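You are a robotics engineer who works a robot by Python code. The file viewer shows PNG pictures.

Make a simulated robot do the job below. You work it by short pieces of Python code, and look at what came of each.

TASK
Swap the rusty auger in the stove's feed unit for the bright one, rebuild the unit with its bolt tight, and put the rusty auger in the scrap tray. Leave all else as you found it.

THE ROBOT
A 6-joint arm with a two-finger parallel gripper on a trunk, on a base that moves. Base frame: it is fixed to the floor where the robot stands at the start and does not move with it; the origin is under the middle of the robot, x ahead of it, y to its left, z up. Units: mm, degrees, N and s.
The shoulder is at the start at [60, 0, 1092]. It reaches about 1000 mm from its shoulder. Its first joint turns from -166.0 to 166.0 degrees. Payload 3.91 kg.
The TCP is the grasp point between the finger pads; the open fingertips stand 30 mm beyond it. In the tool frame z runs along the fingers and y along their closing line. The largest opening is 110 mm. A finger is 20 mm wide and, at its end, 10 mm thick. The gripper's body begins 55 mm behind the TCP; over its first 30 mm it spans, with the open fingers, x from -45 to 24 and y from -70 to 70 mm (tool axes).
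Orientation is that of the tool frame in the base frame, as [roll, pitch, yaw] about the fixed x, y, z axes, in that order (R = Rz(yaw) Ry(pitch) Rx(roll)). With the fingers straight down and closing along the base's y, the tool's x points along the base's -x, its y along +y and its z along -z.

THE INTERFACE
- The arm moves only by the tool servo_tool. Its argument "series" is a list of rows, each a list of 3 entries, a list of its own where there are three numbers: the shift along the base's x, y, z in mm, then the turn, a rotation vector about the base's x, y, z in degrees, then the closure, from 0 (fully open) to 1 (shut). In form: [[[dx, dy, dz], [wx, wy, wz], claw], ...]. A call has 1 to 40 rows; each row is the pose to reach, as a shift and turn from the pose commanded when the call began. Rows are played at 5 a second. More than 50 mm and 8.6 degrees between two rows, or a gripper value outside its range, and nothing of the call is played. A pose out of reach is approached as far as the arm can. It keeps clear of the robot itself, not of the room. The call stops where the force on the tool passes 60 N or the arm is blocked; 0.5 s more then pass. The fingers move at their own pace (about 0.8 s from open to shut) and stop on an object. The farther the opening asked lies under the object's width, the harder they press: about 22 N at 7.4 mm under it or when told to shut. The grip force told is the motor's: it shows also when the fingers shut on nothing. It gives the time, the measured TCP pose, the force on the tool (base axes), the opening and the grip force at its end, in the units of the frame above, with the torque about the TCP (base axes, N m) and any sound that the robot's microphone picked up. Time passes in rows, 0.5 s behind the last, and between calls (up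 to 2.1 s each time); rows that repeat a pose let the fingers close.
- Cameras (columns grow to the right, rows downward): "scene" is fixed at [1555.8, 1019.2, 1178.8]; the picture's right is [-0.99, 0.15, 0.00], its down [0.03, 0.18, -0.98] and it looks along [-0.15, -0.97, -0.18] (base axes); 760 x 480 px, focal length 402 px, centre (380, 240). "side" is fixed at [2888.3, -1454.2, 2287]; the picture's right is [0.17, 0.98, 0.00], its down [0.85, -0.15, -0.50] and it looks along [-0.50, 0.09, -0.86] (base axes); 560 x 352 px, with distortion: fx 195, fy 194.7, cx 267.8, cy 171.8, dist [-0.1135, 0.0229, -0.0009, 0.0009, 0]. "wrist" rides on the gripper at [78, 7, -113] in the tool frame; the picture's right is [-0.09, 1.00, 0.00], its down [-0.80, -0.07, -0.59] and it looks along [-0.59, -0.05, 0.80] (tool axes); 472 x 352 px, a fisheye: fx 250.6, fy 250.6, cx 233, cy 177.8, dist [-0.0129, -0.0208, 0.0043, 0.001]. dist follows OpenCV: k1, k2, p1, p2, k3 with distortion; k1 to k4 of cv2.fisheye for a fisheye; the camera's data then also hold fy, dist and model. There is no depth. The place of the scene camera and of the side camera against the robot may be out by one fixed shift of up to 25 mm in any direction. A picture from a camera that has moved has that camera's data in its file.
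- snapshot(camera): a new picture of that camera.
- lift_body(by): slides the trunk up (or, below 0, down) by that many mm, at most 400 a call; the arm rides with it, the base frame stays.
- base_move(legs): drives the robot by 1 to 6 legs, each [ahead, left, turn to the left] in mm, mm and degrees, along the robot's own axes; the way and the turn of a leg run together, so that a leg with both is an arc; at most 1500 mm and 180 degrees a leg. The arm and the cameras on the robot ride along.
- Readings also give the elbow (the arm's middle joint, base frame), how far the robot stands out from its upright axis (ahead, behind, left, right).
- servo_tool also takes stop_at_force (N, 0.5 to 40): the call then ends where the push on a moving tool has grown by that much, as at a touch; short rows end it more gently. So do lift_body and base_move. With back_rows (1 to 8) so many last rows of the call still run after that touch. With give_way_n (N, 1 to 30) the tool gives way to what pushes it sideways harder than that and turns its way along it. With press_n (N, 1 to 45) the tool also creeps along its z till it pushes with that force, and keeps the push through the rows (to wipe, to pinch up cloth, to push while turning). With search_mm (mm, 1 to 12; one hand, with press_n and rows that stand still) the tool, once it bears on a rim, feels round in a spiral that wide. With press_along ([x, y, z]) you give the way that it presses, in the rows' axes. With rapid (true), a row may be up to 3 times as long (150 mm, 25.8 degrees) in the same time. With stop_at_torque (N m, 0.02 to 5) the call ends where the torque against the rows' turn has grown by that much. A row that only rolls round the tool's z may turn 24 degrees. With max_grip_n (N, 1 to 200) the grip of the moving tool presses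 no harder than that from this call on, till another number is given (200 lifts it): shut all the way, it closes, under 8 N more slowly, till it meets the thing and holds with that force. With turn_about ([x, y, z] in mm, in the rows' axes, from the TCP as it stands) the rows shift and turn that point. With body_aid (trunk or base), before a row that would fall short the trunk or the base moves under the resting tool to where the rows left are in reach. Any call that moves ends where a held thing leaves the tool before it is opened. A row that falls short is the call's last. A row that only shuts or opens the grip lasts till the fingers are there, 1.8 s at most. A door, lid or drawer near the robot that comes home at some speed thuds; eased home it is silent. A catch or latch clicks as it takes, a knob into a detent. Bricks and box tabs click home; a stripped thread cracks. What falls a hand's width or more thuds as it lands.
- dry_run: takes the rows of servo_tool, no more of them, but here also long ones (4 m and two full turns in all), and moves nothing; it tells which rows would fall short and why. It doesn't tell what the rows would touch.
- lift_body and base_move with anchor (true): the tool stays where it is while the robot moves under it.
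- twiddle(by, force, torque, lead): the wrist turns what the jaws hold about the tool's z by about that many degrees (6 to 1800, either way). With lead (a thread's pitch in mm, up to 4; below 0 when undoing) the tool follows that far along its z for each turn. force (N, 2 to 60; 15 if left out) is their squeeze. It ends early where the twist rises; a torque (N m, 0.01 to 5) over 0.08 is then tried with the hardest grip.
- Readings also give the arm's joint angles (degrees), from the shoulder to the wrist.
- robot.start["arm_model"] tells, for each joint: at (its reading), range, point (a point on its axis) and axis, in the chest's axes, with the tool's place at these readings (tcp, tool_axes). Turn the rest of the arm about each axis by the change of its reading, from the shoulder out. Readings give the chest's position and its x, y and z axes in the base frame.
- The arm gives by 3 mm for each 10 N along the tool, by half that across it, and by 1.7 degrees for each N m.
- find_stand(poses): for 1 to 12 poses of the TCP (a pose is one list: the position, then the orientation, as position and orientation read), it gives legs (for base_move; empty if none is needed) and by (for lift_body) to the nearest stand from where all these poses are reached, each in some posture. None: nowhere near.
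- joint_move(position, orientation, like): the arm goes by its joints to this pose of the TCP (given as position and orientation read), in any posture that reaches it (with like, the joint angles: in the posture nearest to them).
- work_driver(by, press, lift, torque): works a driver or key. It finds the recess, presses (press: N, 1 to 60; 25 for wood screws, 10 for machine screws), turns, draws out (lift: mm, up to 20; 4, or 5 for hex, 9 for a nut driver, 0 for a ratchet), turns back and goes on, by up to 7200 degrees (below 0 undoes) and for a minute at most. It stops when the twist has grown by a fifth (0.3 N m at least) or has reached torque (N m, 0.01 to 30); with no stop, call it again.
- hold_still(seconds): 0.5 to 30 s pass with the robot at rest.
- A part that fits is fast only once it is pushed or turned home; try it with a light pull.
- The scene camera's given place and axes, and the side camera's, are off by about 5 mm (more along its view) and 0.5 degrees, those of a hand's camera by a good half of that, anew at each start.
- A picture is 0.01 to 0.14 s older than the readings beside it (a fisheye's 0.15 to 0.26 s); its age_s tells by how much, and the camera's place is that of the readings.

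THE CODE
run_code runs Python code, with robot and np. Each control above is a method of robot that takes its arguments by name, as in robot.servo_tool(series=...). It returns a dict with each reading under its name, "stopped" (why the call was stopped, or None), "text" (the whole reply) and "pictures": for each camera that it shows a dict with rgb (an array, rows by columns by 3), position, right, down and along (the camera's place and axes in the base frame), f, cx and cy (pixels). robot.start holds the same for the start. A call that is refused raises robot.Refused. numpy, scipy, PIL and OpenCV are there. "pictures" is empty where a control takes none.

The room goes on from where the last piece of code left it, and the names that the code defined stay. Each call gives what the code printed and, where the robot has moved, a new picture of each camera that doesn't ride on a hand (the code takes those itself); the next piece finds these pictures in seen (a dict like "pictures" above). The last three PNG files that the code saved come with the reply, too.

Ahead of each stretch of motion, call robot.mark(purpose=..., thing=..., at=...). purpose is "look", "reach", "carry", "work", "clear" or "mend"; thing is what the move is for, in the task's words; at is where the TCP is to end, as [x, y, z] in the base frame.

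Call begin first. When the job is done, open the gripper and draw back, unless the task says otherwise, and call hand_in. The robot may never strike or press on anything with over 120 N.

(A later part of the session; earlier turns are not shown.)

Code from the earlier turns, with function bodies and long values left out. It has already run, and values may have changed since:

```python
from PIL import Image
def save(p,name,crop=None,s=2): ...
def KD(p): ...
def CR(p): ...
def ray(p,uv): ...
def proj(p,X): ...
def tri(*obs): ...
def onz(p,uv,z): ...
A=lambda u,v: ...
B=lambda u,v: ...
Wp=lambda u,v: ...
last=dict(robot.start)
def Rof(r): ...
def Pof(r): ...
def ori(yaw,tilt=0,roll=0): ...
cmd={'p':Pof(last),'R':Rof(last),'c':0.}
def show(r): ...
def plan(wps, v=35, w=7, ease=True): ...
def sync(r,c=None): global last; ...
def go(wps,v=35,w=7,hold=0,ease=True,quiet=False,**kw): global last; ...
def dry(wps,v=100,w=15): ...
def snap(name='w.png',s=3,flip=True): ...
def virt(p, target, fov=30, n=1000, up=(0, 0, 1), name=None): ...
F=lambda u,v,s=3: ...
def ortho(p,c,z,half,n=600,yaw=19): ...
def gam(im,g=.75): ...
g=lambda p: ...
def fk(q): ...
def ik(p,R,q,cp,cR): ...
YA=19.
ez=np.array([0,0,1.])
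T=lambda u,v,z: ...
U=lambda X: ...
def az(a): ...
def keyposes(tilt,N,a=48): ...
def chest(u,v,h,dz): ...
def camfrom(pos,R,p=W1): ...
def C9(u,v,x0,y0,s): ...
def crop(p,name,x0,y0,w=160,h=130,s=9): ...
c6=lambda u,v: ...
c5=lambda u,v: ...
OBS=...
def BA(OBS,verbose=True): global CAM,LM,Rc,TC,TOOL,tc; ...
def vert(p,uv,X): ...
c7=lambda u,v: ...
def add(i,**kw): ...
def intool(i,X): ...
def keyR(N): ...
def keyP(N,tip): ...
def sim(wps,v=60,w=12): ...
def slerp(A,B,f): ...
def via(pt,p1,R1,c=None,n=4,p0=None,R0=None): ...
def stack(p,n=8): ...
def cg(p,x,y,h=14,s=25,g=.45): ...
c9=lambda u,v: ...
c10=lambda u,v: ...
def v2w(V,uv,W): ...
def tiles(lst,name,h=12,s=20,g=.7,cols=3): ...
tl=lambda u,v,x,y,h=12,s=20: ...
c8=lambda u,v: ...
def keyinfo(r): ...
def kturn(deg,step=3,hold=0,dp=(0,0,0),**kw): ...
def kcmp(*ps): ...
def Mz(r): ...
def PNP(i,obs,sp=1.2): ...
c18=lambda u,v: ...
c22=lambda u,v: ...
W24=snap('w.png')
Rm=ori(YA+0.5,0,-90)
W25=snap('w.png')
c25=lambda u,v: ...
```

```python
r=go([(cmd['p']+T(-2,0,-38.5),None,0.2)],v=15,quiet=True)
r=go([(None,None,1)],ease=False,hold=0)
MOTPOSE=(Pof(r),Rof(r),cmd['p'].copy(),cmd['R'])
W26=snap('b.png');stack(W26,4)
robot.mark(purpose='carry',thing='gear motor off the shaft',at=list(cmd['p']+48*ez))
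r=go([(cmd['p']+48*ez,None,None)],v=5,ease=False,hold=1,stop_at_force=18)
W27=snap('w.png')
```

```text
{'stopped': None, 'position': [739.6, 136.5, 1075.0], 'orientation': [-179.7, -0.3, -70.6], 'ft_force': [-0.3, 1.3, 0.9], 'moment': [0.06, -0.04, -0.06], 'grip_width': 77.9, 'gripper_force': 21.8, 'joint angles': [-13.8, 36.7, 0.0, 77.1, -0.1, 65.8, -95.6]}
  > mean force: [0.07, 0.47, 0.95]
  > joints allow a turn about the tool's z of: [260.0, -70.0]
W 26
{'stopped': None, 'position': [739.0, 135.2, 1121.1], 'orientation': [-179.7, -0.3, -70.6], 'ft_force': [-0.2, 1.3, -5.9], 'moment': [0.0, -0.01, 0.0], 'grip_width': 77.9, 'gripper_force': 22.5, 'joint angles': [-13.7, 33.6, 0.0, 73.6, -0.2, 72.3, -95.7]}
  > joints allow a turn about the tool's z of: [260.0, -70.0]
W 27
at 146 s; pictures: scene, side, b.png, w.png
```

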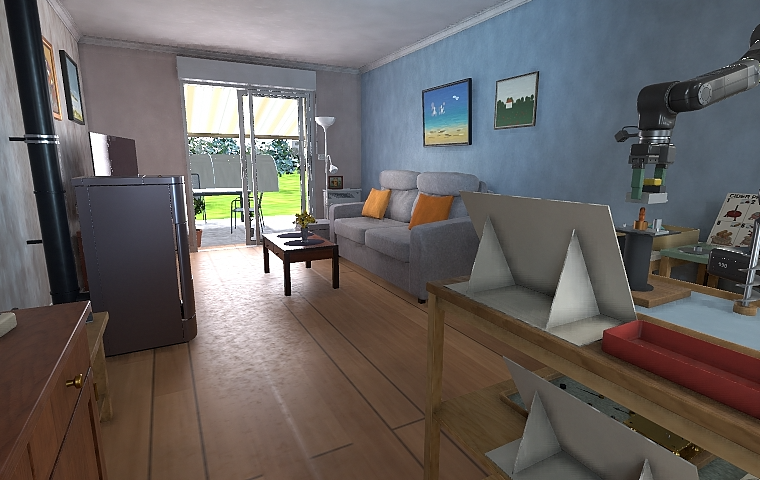

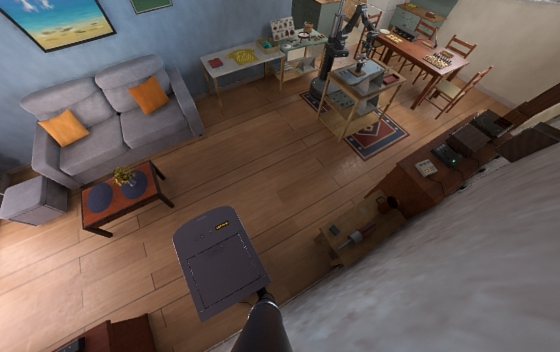

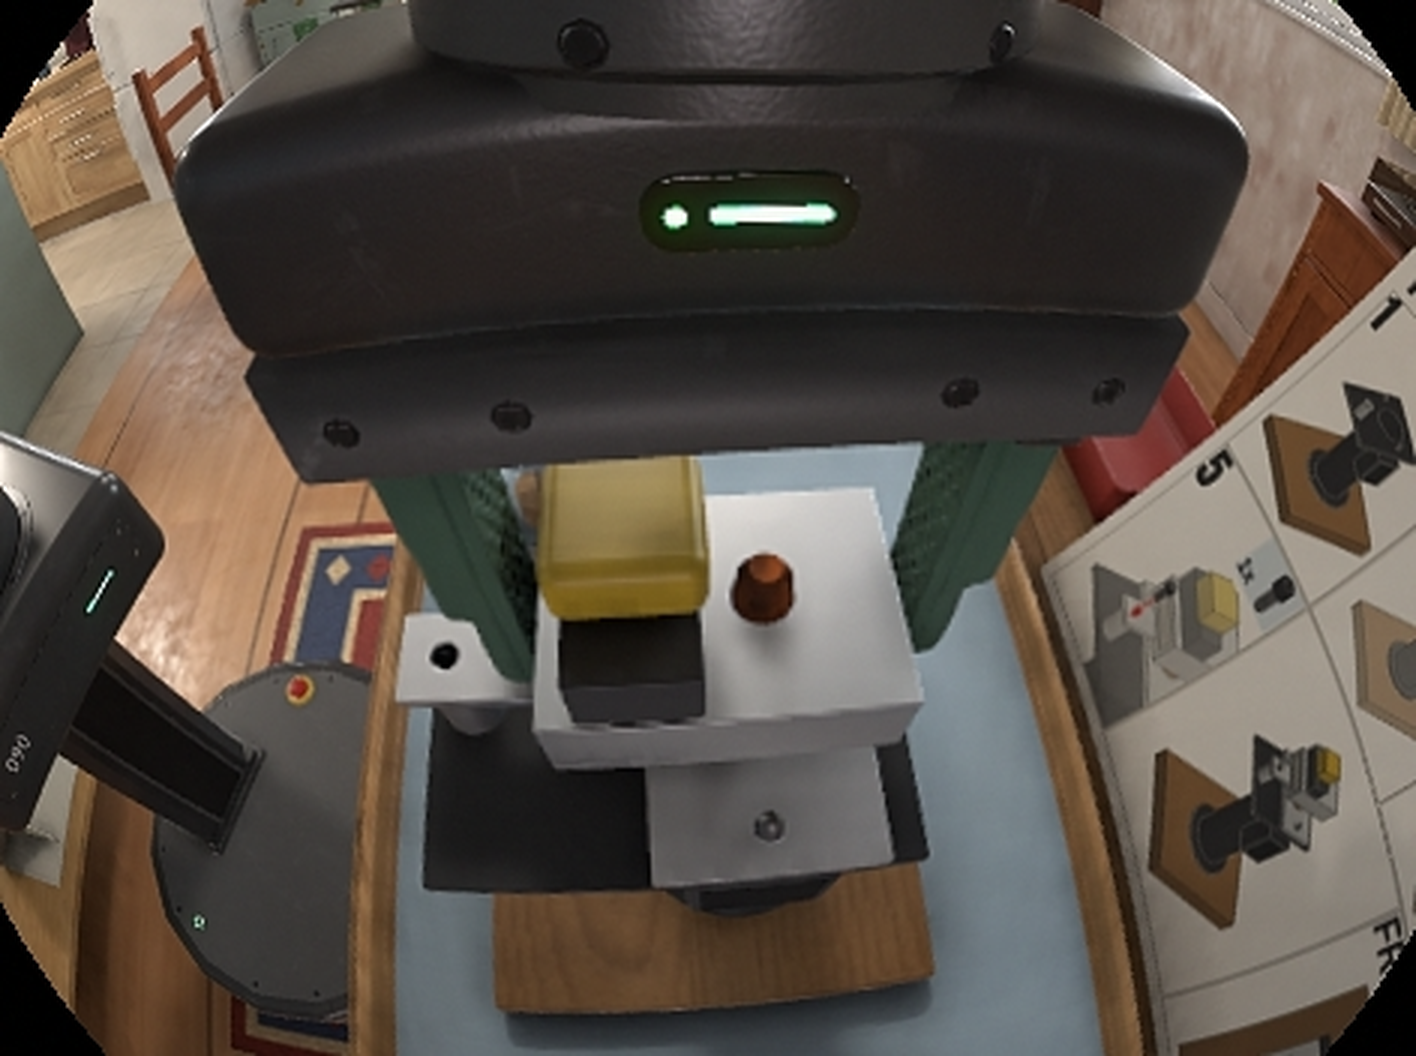

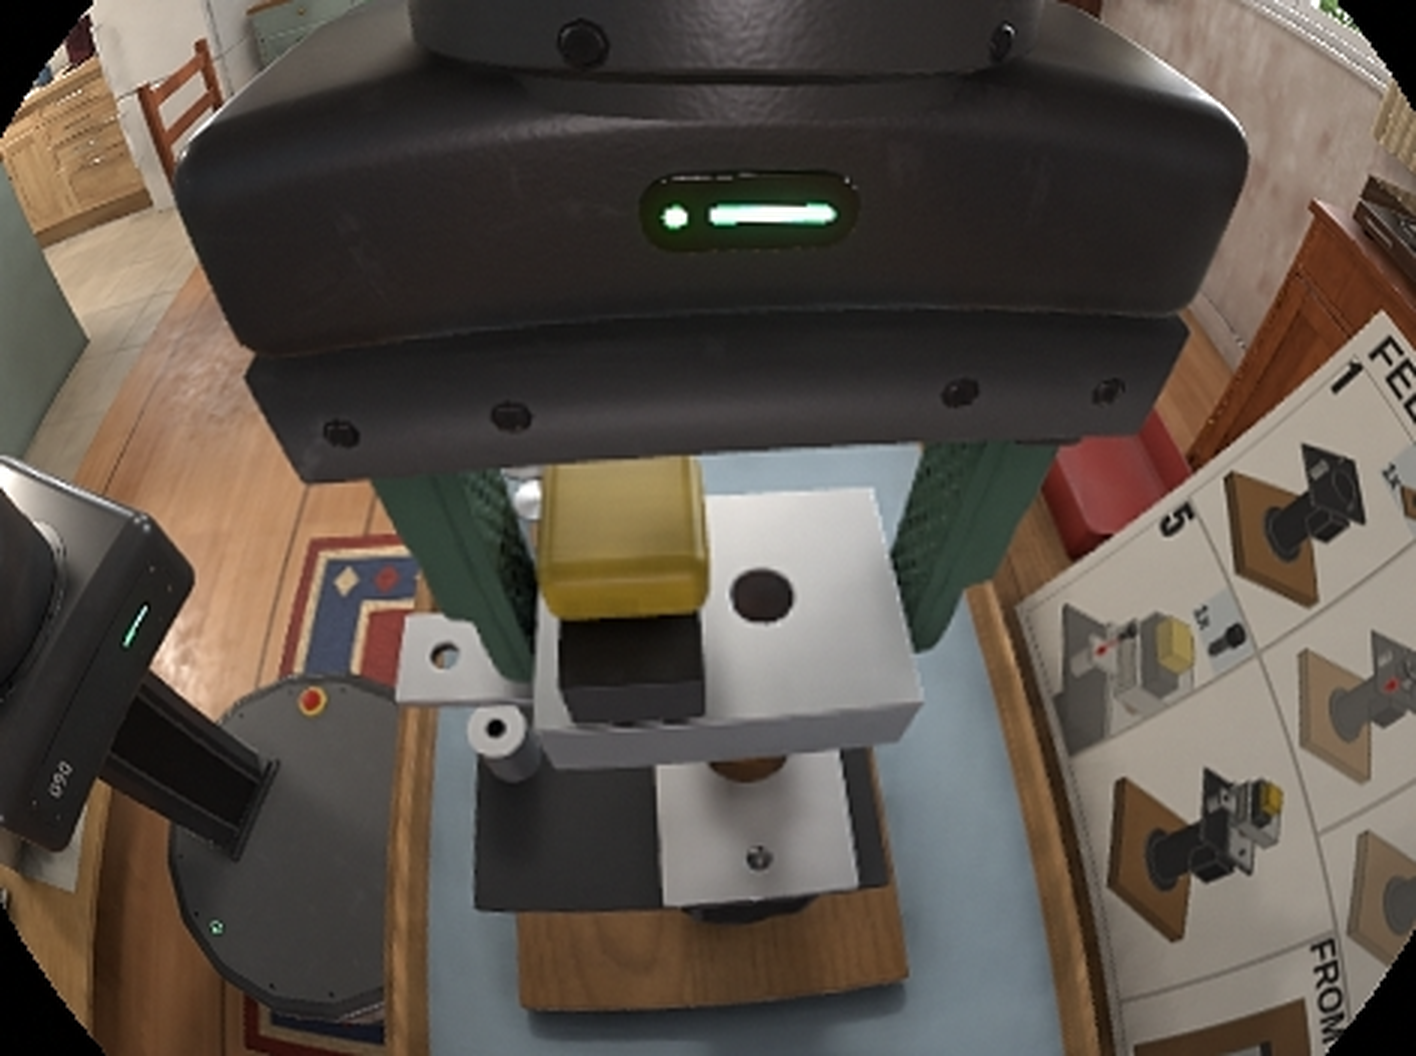

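```python
robot.mark(purpose='carry',thing='gear motor onto the mat',at=list(T(815,-295,886)))
r=go([(T(765,-180,1122),None,None),(T(800,-275,1075),None,None),(T(815,-295,990),None,None),(T(815,-295,895),None,None)],v=35)
r=go([(cmd['p']-16*ez,None,None)],v=2,ease=False,stop_at_force=6)
W28=snap('w.png')
Image.fromarray(np.hstack([cg(W27,254,198,18,19,.6),cg(W28,254,198,18,19,.6)])).save('a.png')
```

```text
{'stopped': None, 'position': [867.3, -12.9, 894.6], 'orientation': [-179.7, -0.3, -70.6], 'ft_force': [0.2, 0.7, -6.4], 'moment': [0.04, -0.06, 0.02], 'grip_width': 77.9, 'gripper_force': 22.1, 'joint angles': [2.0, 65.0, 0.0, 54.9, 0.0, 59.6, -111.4]}
  > joints allow a turn about the tool's z of: [280.0, -60.0]
{'stopped': "stopped in row 8: the force on the tool changed by as much as was asked; the commanded pose now lies on the row's line, as far along as the tool got", 'position': [868.7, -14.1, 885.0], 'orientation': [-179.6, -0.3, -70.5], 'ft_force': [-0.1, 0.2, -4.0], 'moment': [-0.09, 0.14, 0.03], 'grip_width': 77.9, 'gripper_force': 22.0, 'joint angles': [2.0, 66.0, 0.0, 54.6, 0.0, 58.9, -111.4]}
  > joints allow a turn about the tool's z of: [280.0, -60.0]
  > stopped in row 8: the force on the tool changed by as much as was asked; the commanded pose now lies on the row's line, as far along as the tool got
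W 28
at 152 s; pictures: scene, side, w.png, a.png
```

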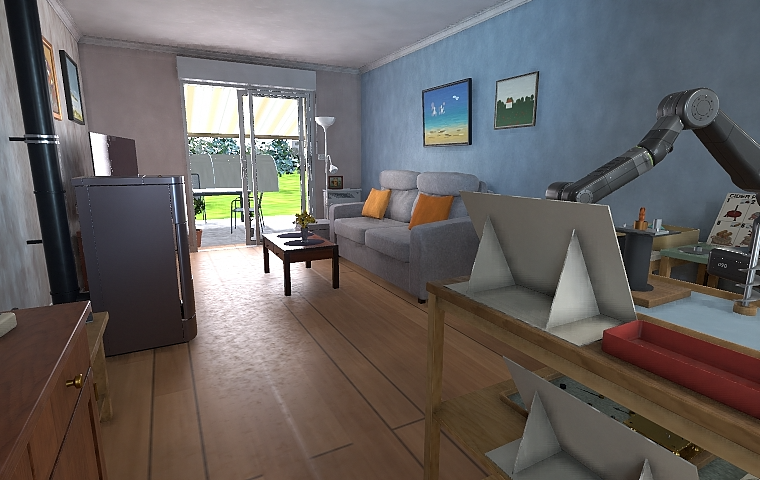

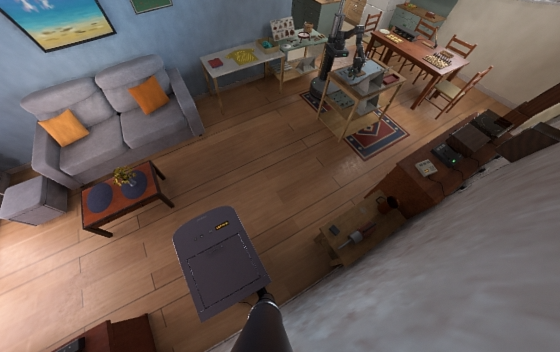

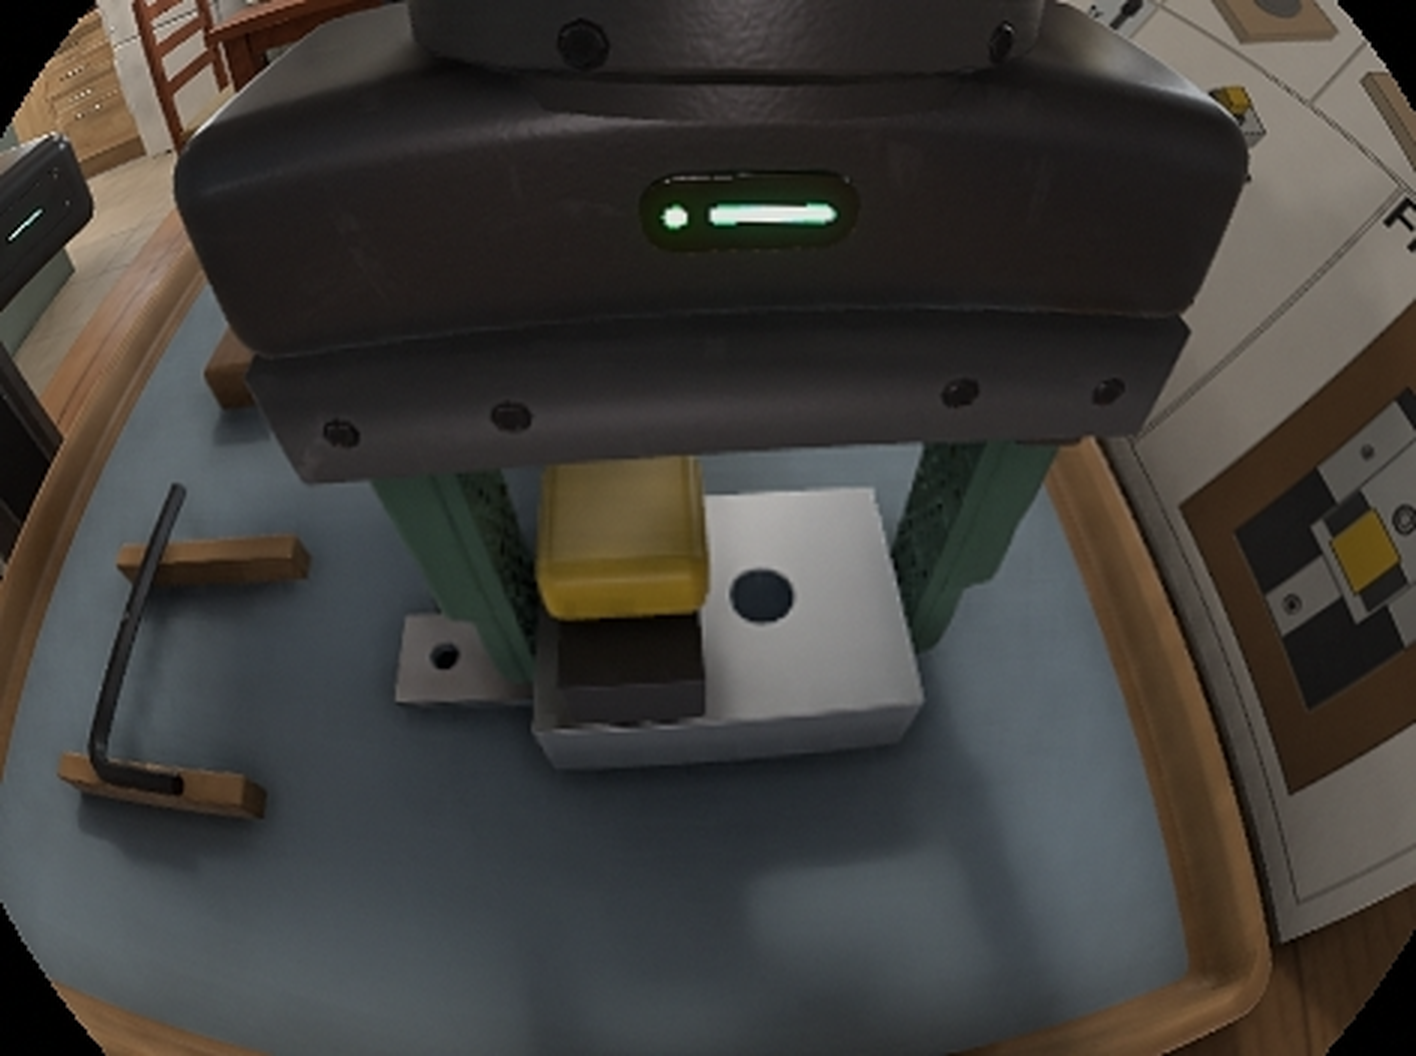

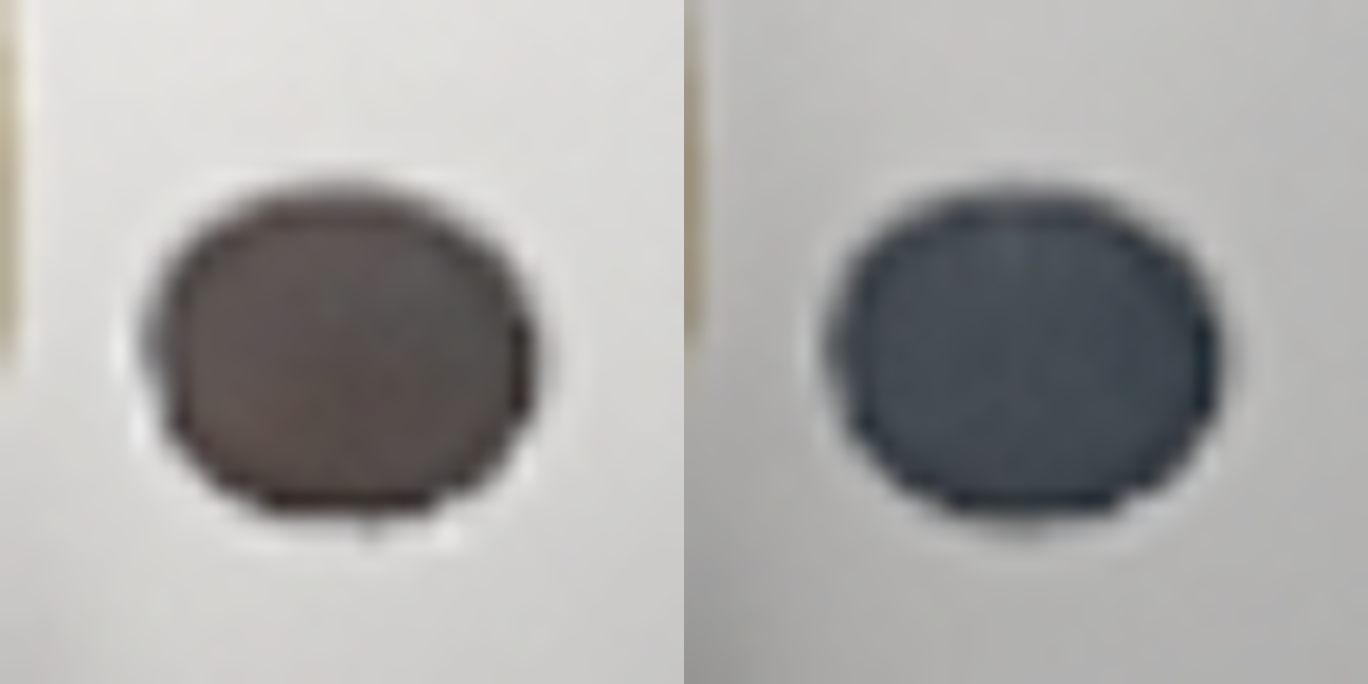

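```python
MOTMAT=(Pof(last),Rof(last))
robot.mark(purpose='clear',thing='gear motor',at=list(cmd['p']+70*ez))
r=go([(None,None,0.15)],ease=False,quiet=True)
W29=snap('b.png')
Rq=ori(YA+0.5,0,0)
robot.mark(purpose='reach',thing='bearing plate',at=list(T(753.8,-111,1049)))
r=go([(cmd['p']+70*ez,None,None),(T(795,-275,1070),ori(YA,0,-60),None),(T(765,-180,1118),ori(YA,0,-25),None),(T(753.8,-115,1118),Rq,0.55),(T(753.8,-111,1085),Rq,None)],v=38,w=8)
W30=snap('w.png');crop(W30,'a.png',130,140,220,160,6.5)
```

```text
W 29
{'stopped': None, 'position': [749.5, 141.0, 1084.9], 'orientation': [179.9, 0.0, -160.4], 'ft_force': [-0.5, 0.3, -0.4], 'moment': [0.03, -0.01, -0.01], 'grip_width': 49.1, 'gripper_force': 0.0, 'joint angles': [-13.9, 37.3, 0.0, 74.2, 0.1, 68.5, -5.7]}
  > joints allow a turn about the tool's z of: [170.0, -160.0]
W 30
at 157 s; pictures: scene, side, b.png, w.png, a.png
```

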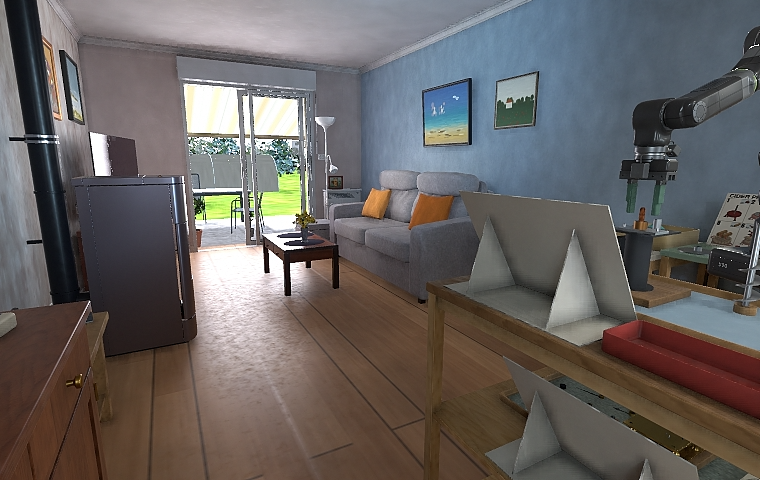

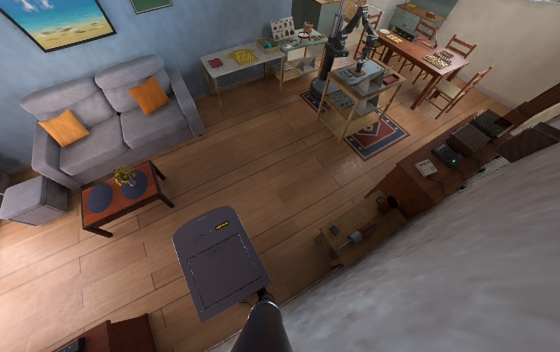

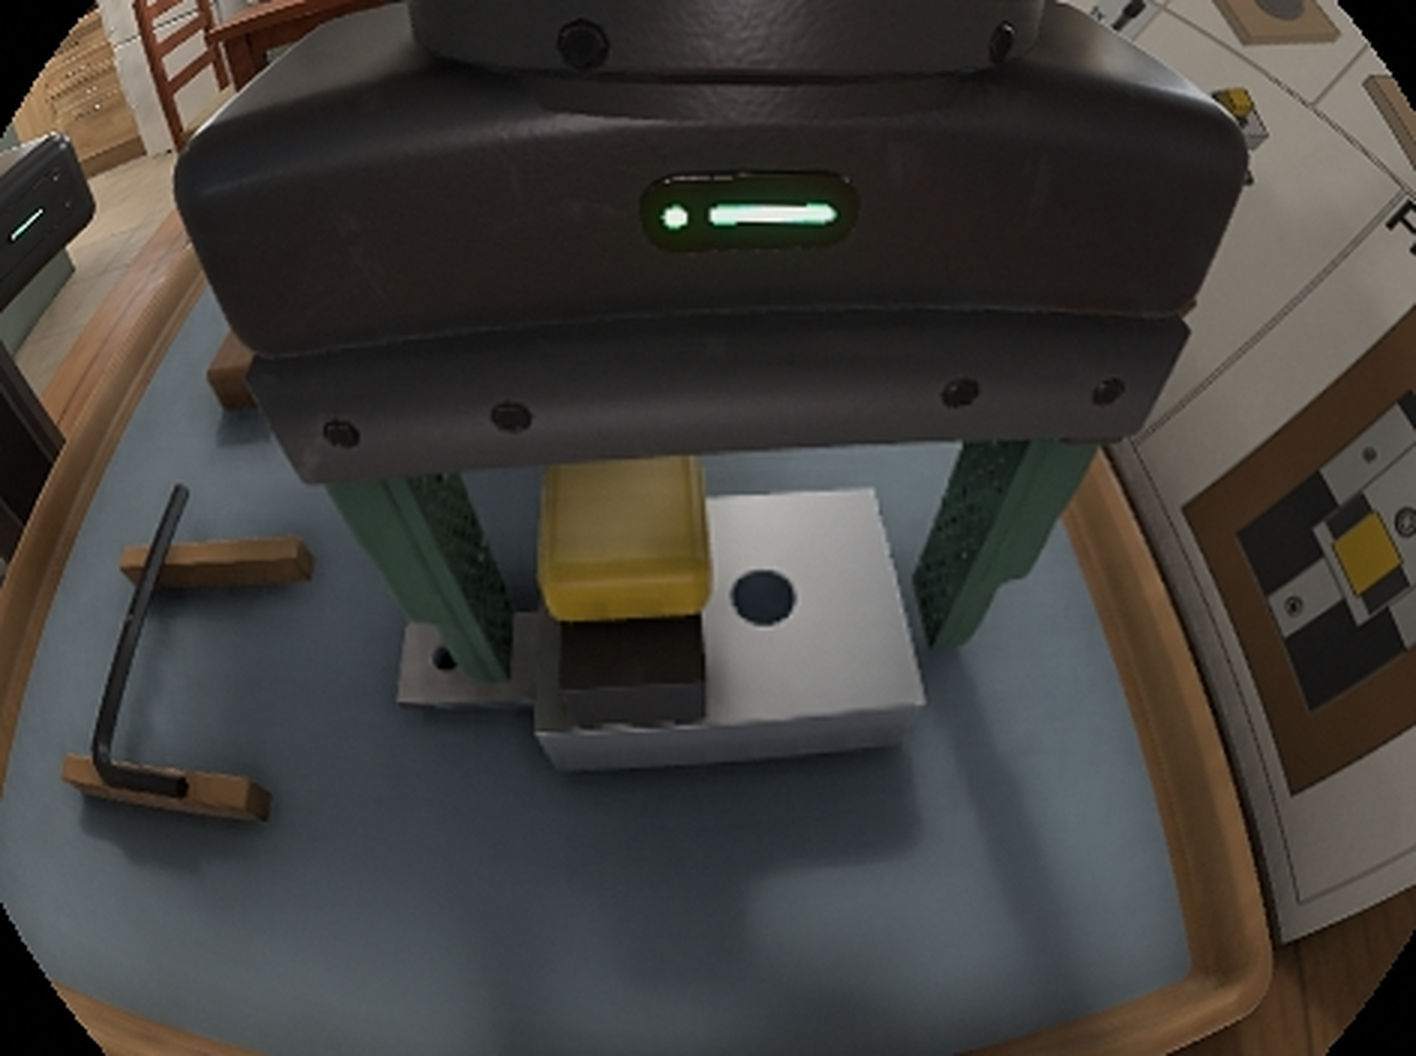

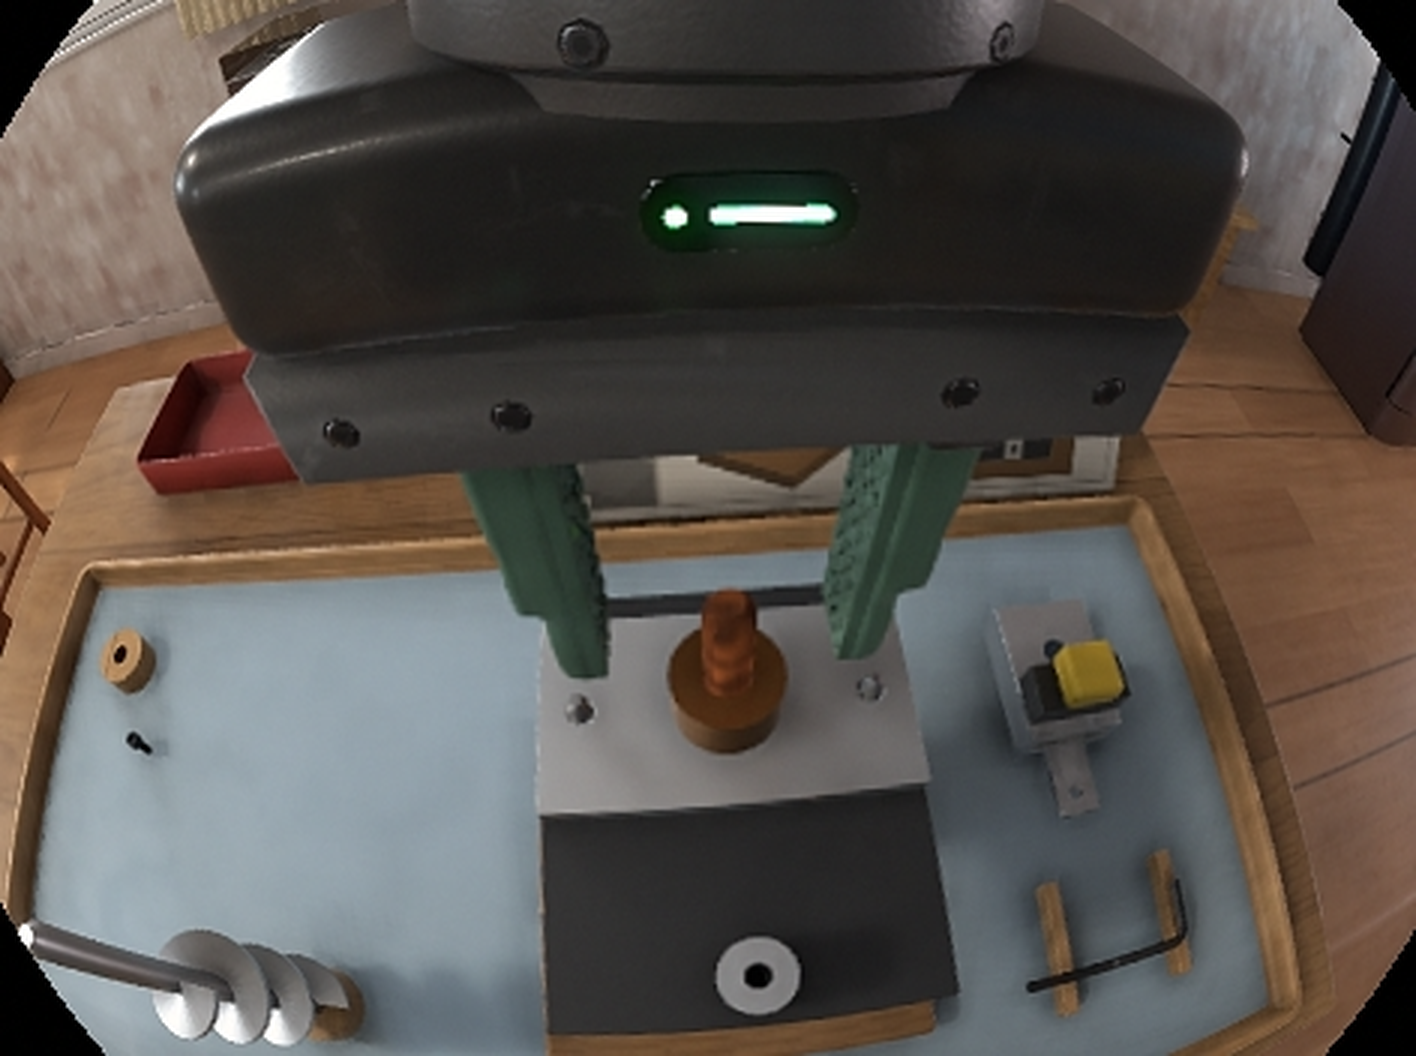

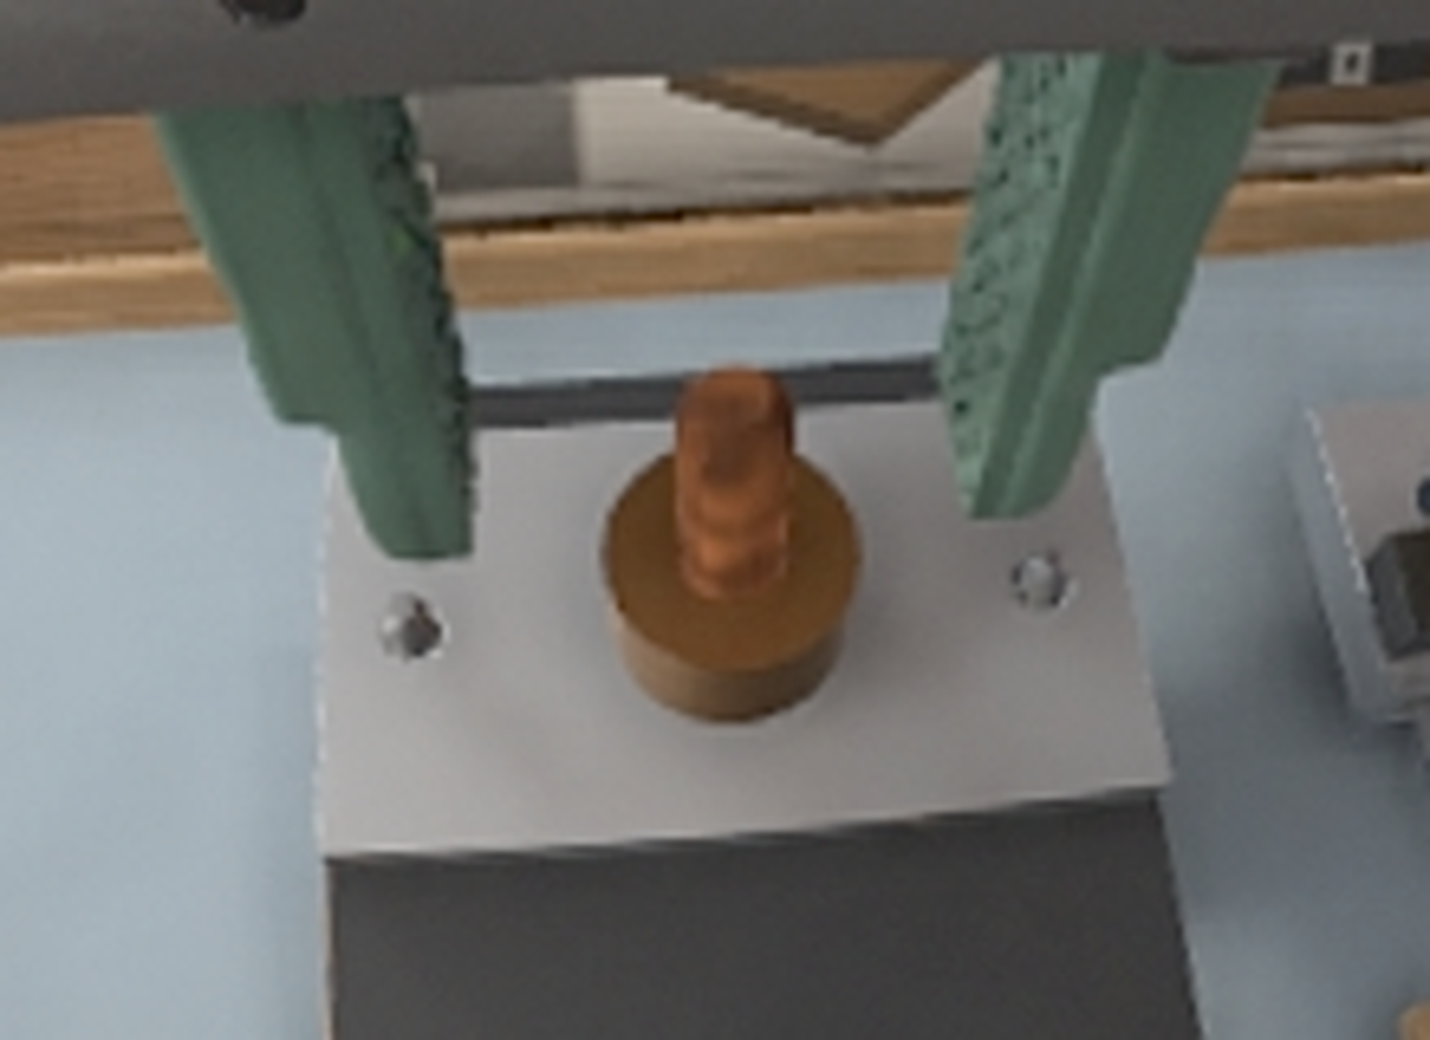

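```python
add(30,shaft=c25(733,400),pinR=c25(1045,567),pinL=c25(402,612),bpNL=c25(322,850),bpNR=c25(1170,778),plNR=F(959,993),plNL=F(549,1034),post=F(758,975),holder=F(119,654),augtop=F(25,935),matFR=F(1130,527),matNR=F(1271,1003),bNR=F(935,1027),trNL=F(138,461),trFL=F(188,361))
add(27,post=F(496,728),pinR=F(759,855),bpNR=F(665,905),plNR=F(474,908),bNR=F(520,1006),bFR=F(909,976))
add(26,pinR=F(770,821),bpNR=F(652,884),plNR=F(424,886),bNR=F(496,1008),bFR=F(934,973),shaft=F(767,569))
add(10,pinL=c10(1198,492)); add(18,trNL=F(167,393),trFL=F(215,308)); add(9,trNL=F(1256,251),trFL=F(1349,264)); add(23,trFL=F(1250,214)); add(22,trFL=F(1226,311));add(1,trNL=F(270,762),trFL=F(317,715))
BA(OBS,False)
for n in ['shaft','pinR','pinL','post','bpNL','bpNR','trNL','trFL','augtop']: print(n,U(LM[n]),intool(30,LM[n]))
bc=onz(CAM[30],c25(732,555),1034.5);print('bush',U(bc),intool(30,bc),np.linalg.norm(onz(CAM[30],c25(603,558),1034.5)-onz(CAM[30],c25(861,552),1034.5)))
```

```text
handeye [ 3.76  0.53 -6.96  0.06 -0.38 -0.29  1.17] sd [0.33 0.23 0.43 0.05 0.06 0.07 0.33] cost 141.72361911565747
shaft [ 753.61 -111.3  1069.78] [ 1.33 -1.82 15.22]
pinR [ 753.48 -151.14 1023.38] [  1.77 -41.74  61.55]
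pinL [ 753.    -71.14 1022.76] [ 1.5  38.26 62.33]
post [ 678.64 -112.08 1035.65] [76.26 -1.96 49.46]
bpNL [ 724.37  -59.58 1014.95] [30.   50.07 70.2 ]
bpNR [ 725.4  -163.38 1016.22] [ 29.95 -53.73  68.73]
trNL [1009.22  315.24  875.66] [-258.56  421.92  209.78]
trFL [1118.77  313.4   879.08] [-368.09  419.06  206.19]
augtop [ 661.77   88.01 1049.77] [ 91.27 198.31  35.74]
bush [ 752.92 -111.49 1034.5 ] [ 1.97 -2.08 50.51] 29.76995265659762
at 157 s; pictures: none, as the robot has not moved
```

```python
dl=TOOL[30][1].apply([1.5,-1.85,36])
r=go([(cmd['p']+dl*[1,1,.4],None,0.64),(cmd['p']+dl,None,None)],v=15,quiet=True)
r=go([(None,None,1)],ease=False)
BPPOSE=(Pof(r),Rof(r))
W31=snap('b.png');stack(W31,4)
robot.mark(purpose='carry',thing='bearing plate off the shaft',at=list(cmd['p']+72*ez))
r=go([(cmd['p']+72*ez,None,None)],v=5,ease=False,hold=1,stop_at_force=12)
W32=snap('w.png')
```

```text
{'stopped': None, 'position': [748.3, 138.8, 1048.1], 'orientation': [-180.0, 0.1, -160.4], 'ft_force': [-0.2, 2.0, 1.2], 'moment': [-0.03, -0.2, 0.07], 'grip_width': 29.8, 'gripper_force': 21.9, 'joint angles': [-13.7, 39.7, 0.0, 76.9, 0.1, 63.1, -5.9]}
  > mean force: [-0.63, 1.22, 0.57]
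  > joints allow a turn about the tool's z of: [170.0, -160.0]
W 31
{'stopped': None, 'position': [746.2, 139.5, 1120.5], 'orientation': [-180.0, 0.1, -160.4], 'ft_force': [-0.3, -0.3, -3.6], 'moment': [0.02, 0.0, 0.03], 'grip_width': 29.8, 'gripper_force': 22.4, 'joint angles': [-13.7, 34.7, 0.0, 72.0, 0.0, 73.0, -5.8]}
  > joints allow a turn about the tool's z of: [170.0, -160.0]
W 32
at 163 s; pictures: scene, side, b.png, w.png
```

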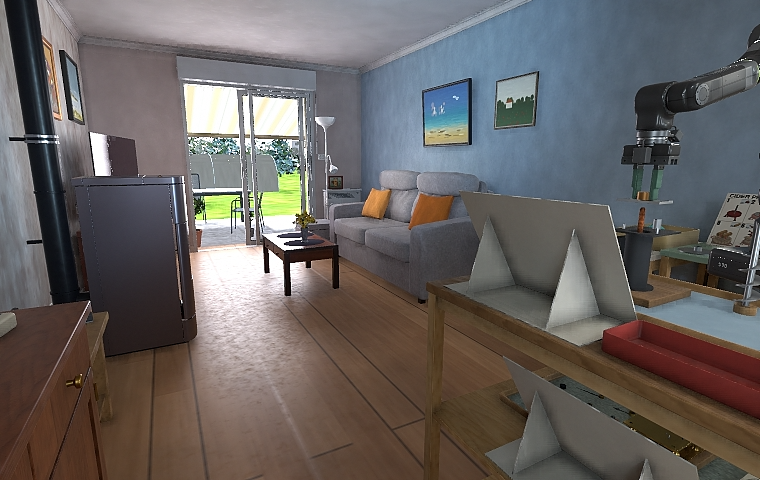

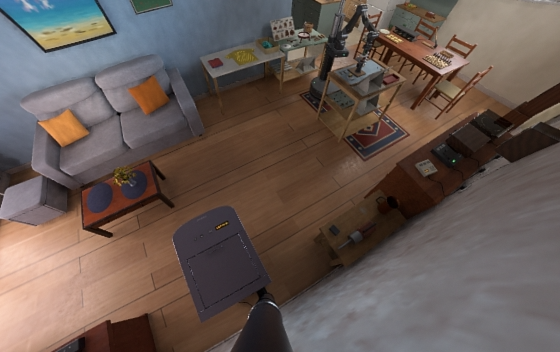

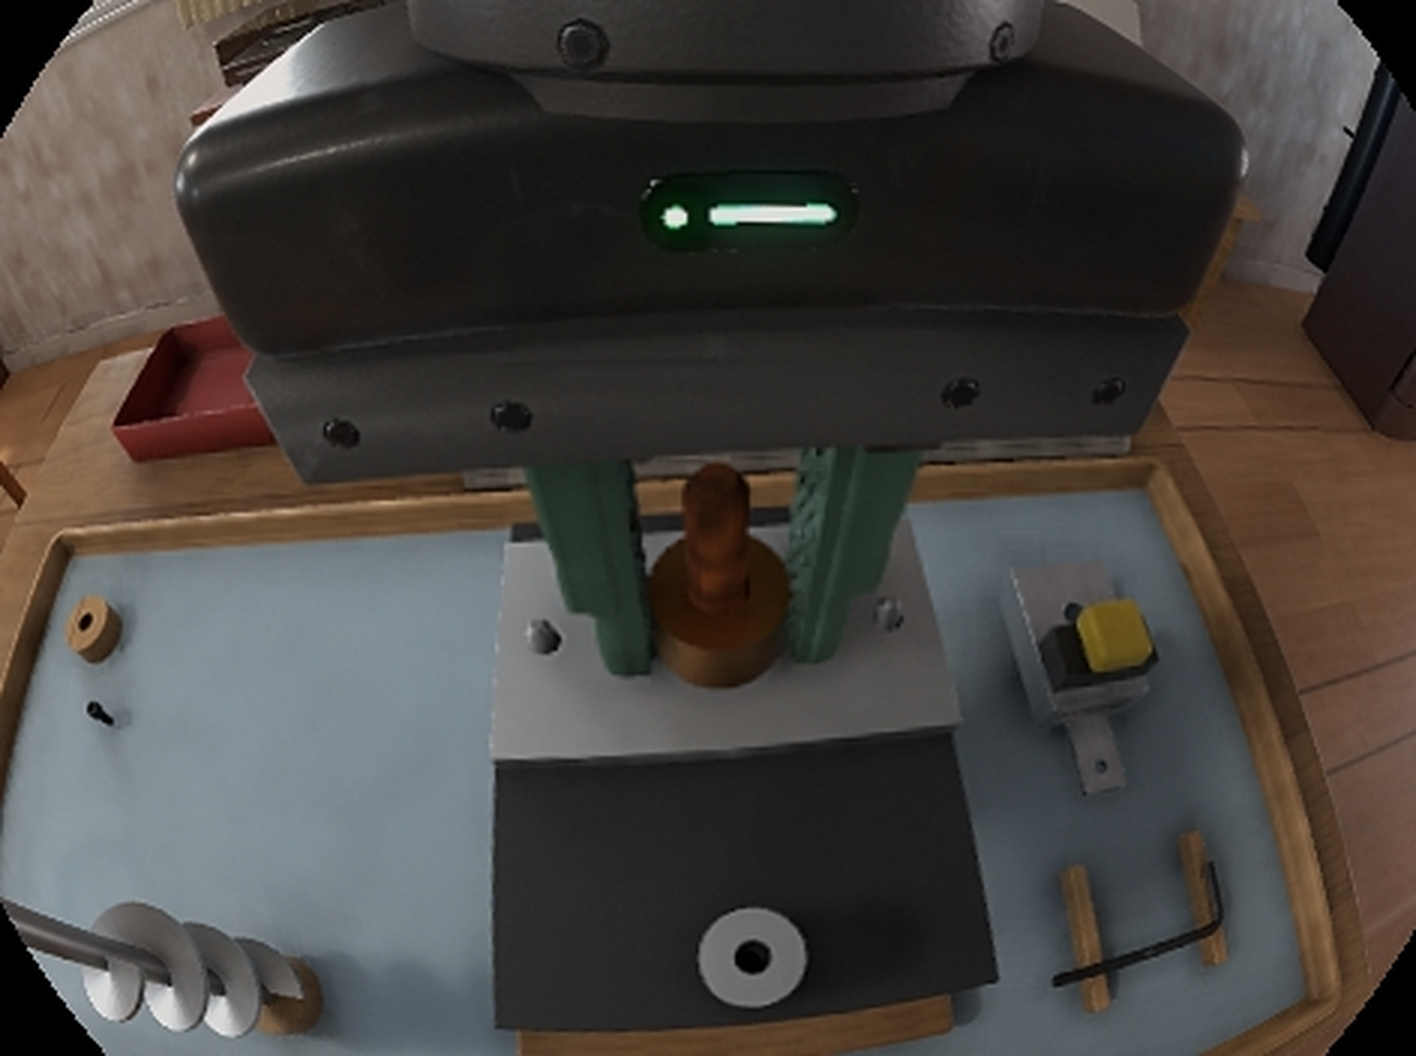

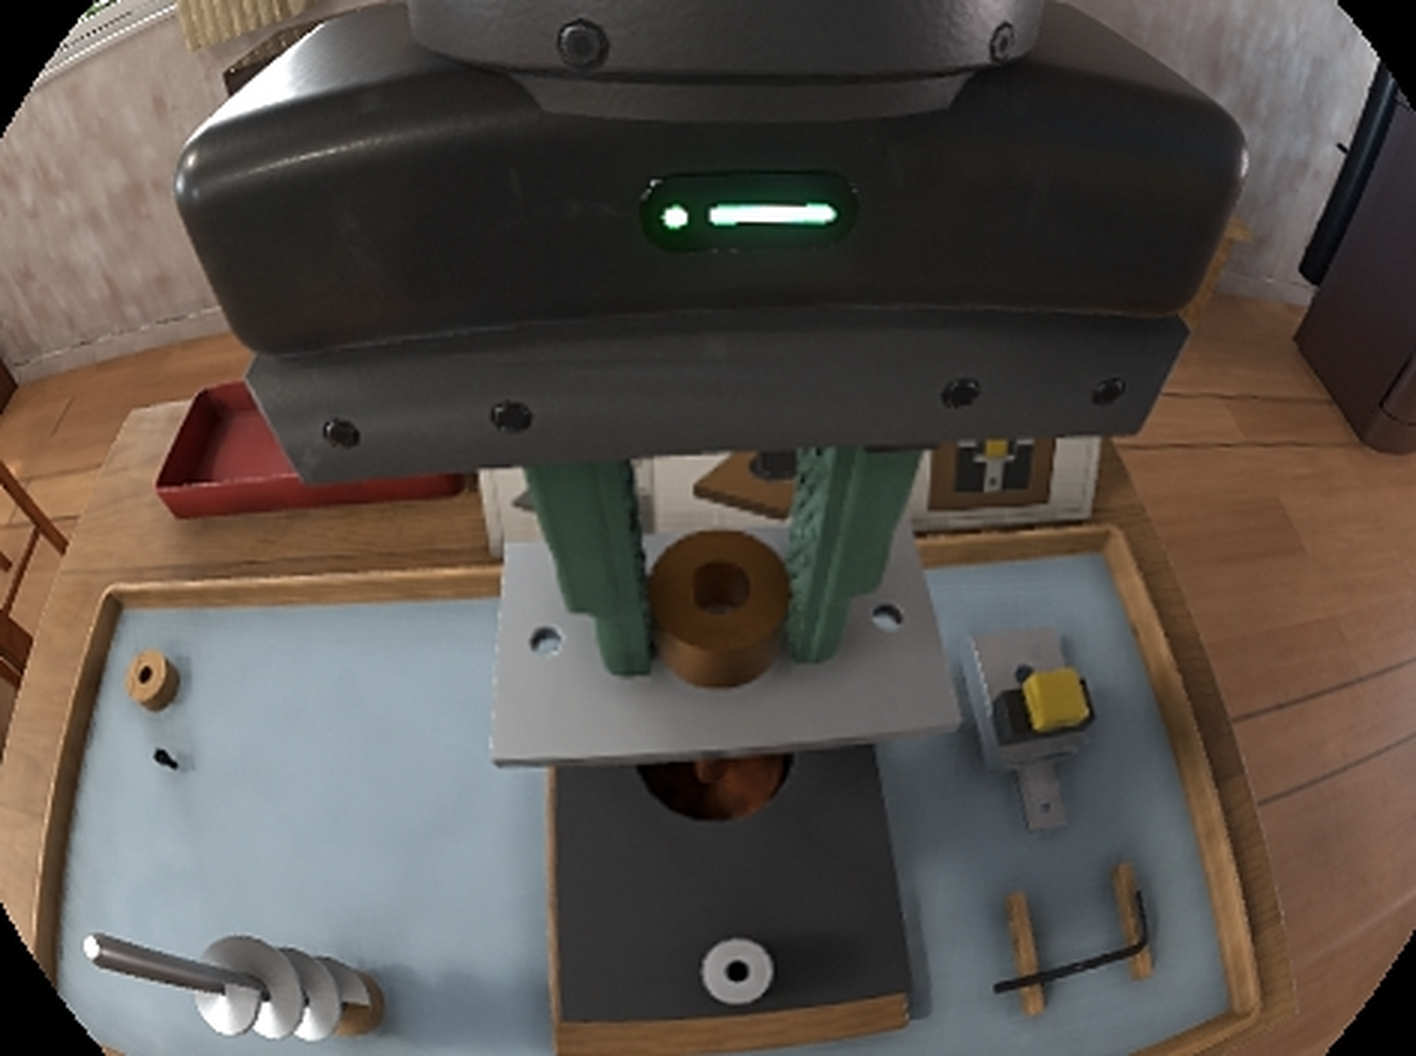

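```python
virt(seen['scene'],T(753,-111,1075),10,n=700,name='a.png')
robot.mark(purpose='carry',thing='bearing plate onto the mat',at=list(T(835,70,886)))
r=go([(T(778,-35,1122),None,None),(T(822,50,1075),None,None),(T(835,70,990),None,None),(T(835,70,896),None,None)],v=35)
r=go([(cmd['p']-16*ez,None,None)],v=2,ease=False,stop_at_force=4)
W33=snap('w.png')
```

```text
{'stopped': None, 'position': [765.1, 339.1, 895.6], 'orientation': [-180.0, 0.1, -160.4], 'ft_force': [-1.4, 0.9, -3.3], 'moment': [0.03, 0.01, 0.03], 'grip_width': 29.8, 'gripper_force': 22.0, 'joint angles': [-31.4, 60.2, 0.0, 65.8, 0.0, 53.8, 11.9]}
  > joints allow a turn about the tool's z of: [160.0, -180.0]
{'stopped': "stopped in row 8: the force on the tool changed by as much as was asked; the commanded pose now lies on the row's line, as far along as the tool got", 'position': [765.7, 341.0, 882.8], 'orientation': [-180.0, 0.1, -160.4], 'ft_force': [-0.1, 0.7, -3.2], 'moment': [0.01, -0.02, -0.01], 'grip_width': 29.8, 'gripper_force': 21.6, 'joint angles': [-31.6, 61.3, 0.0, 66.0, 0.0, 52.5, 12.1]}
  > joints allow a turn about the tool's z of: [160.0, -180.0]
  > stopped in row 8: the force on the tool changed by as much as was asked; the commanded pose now lies on the row's line, as far along as the tool got
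W 33
at 168 s; pictures: scene, side, a.png, w.png
```

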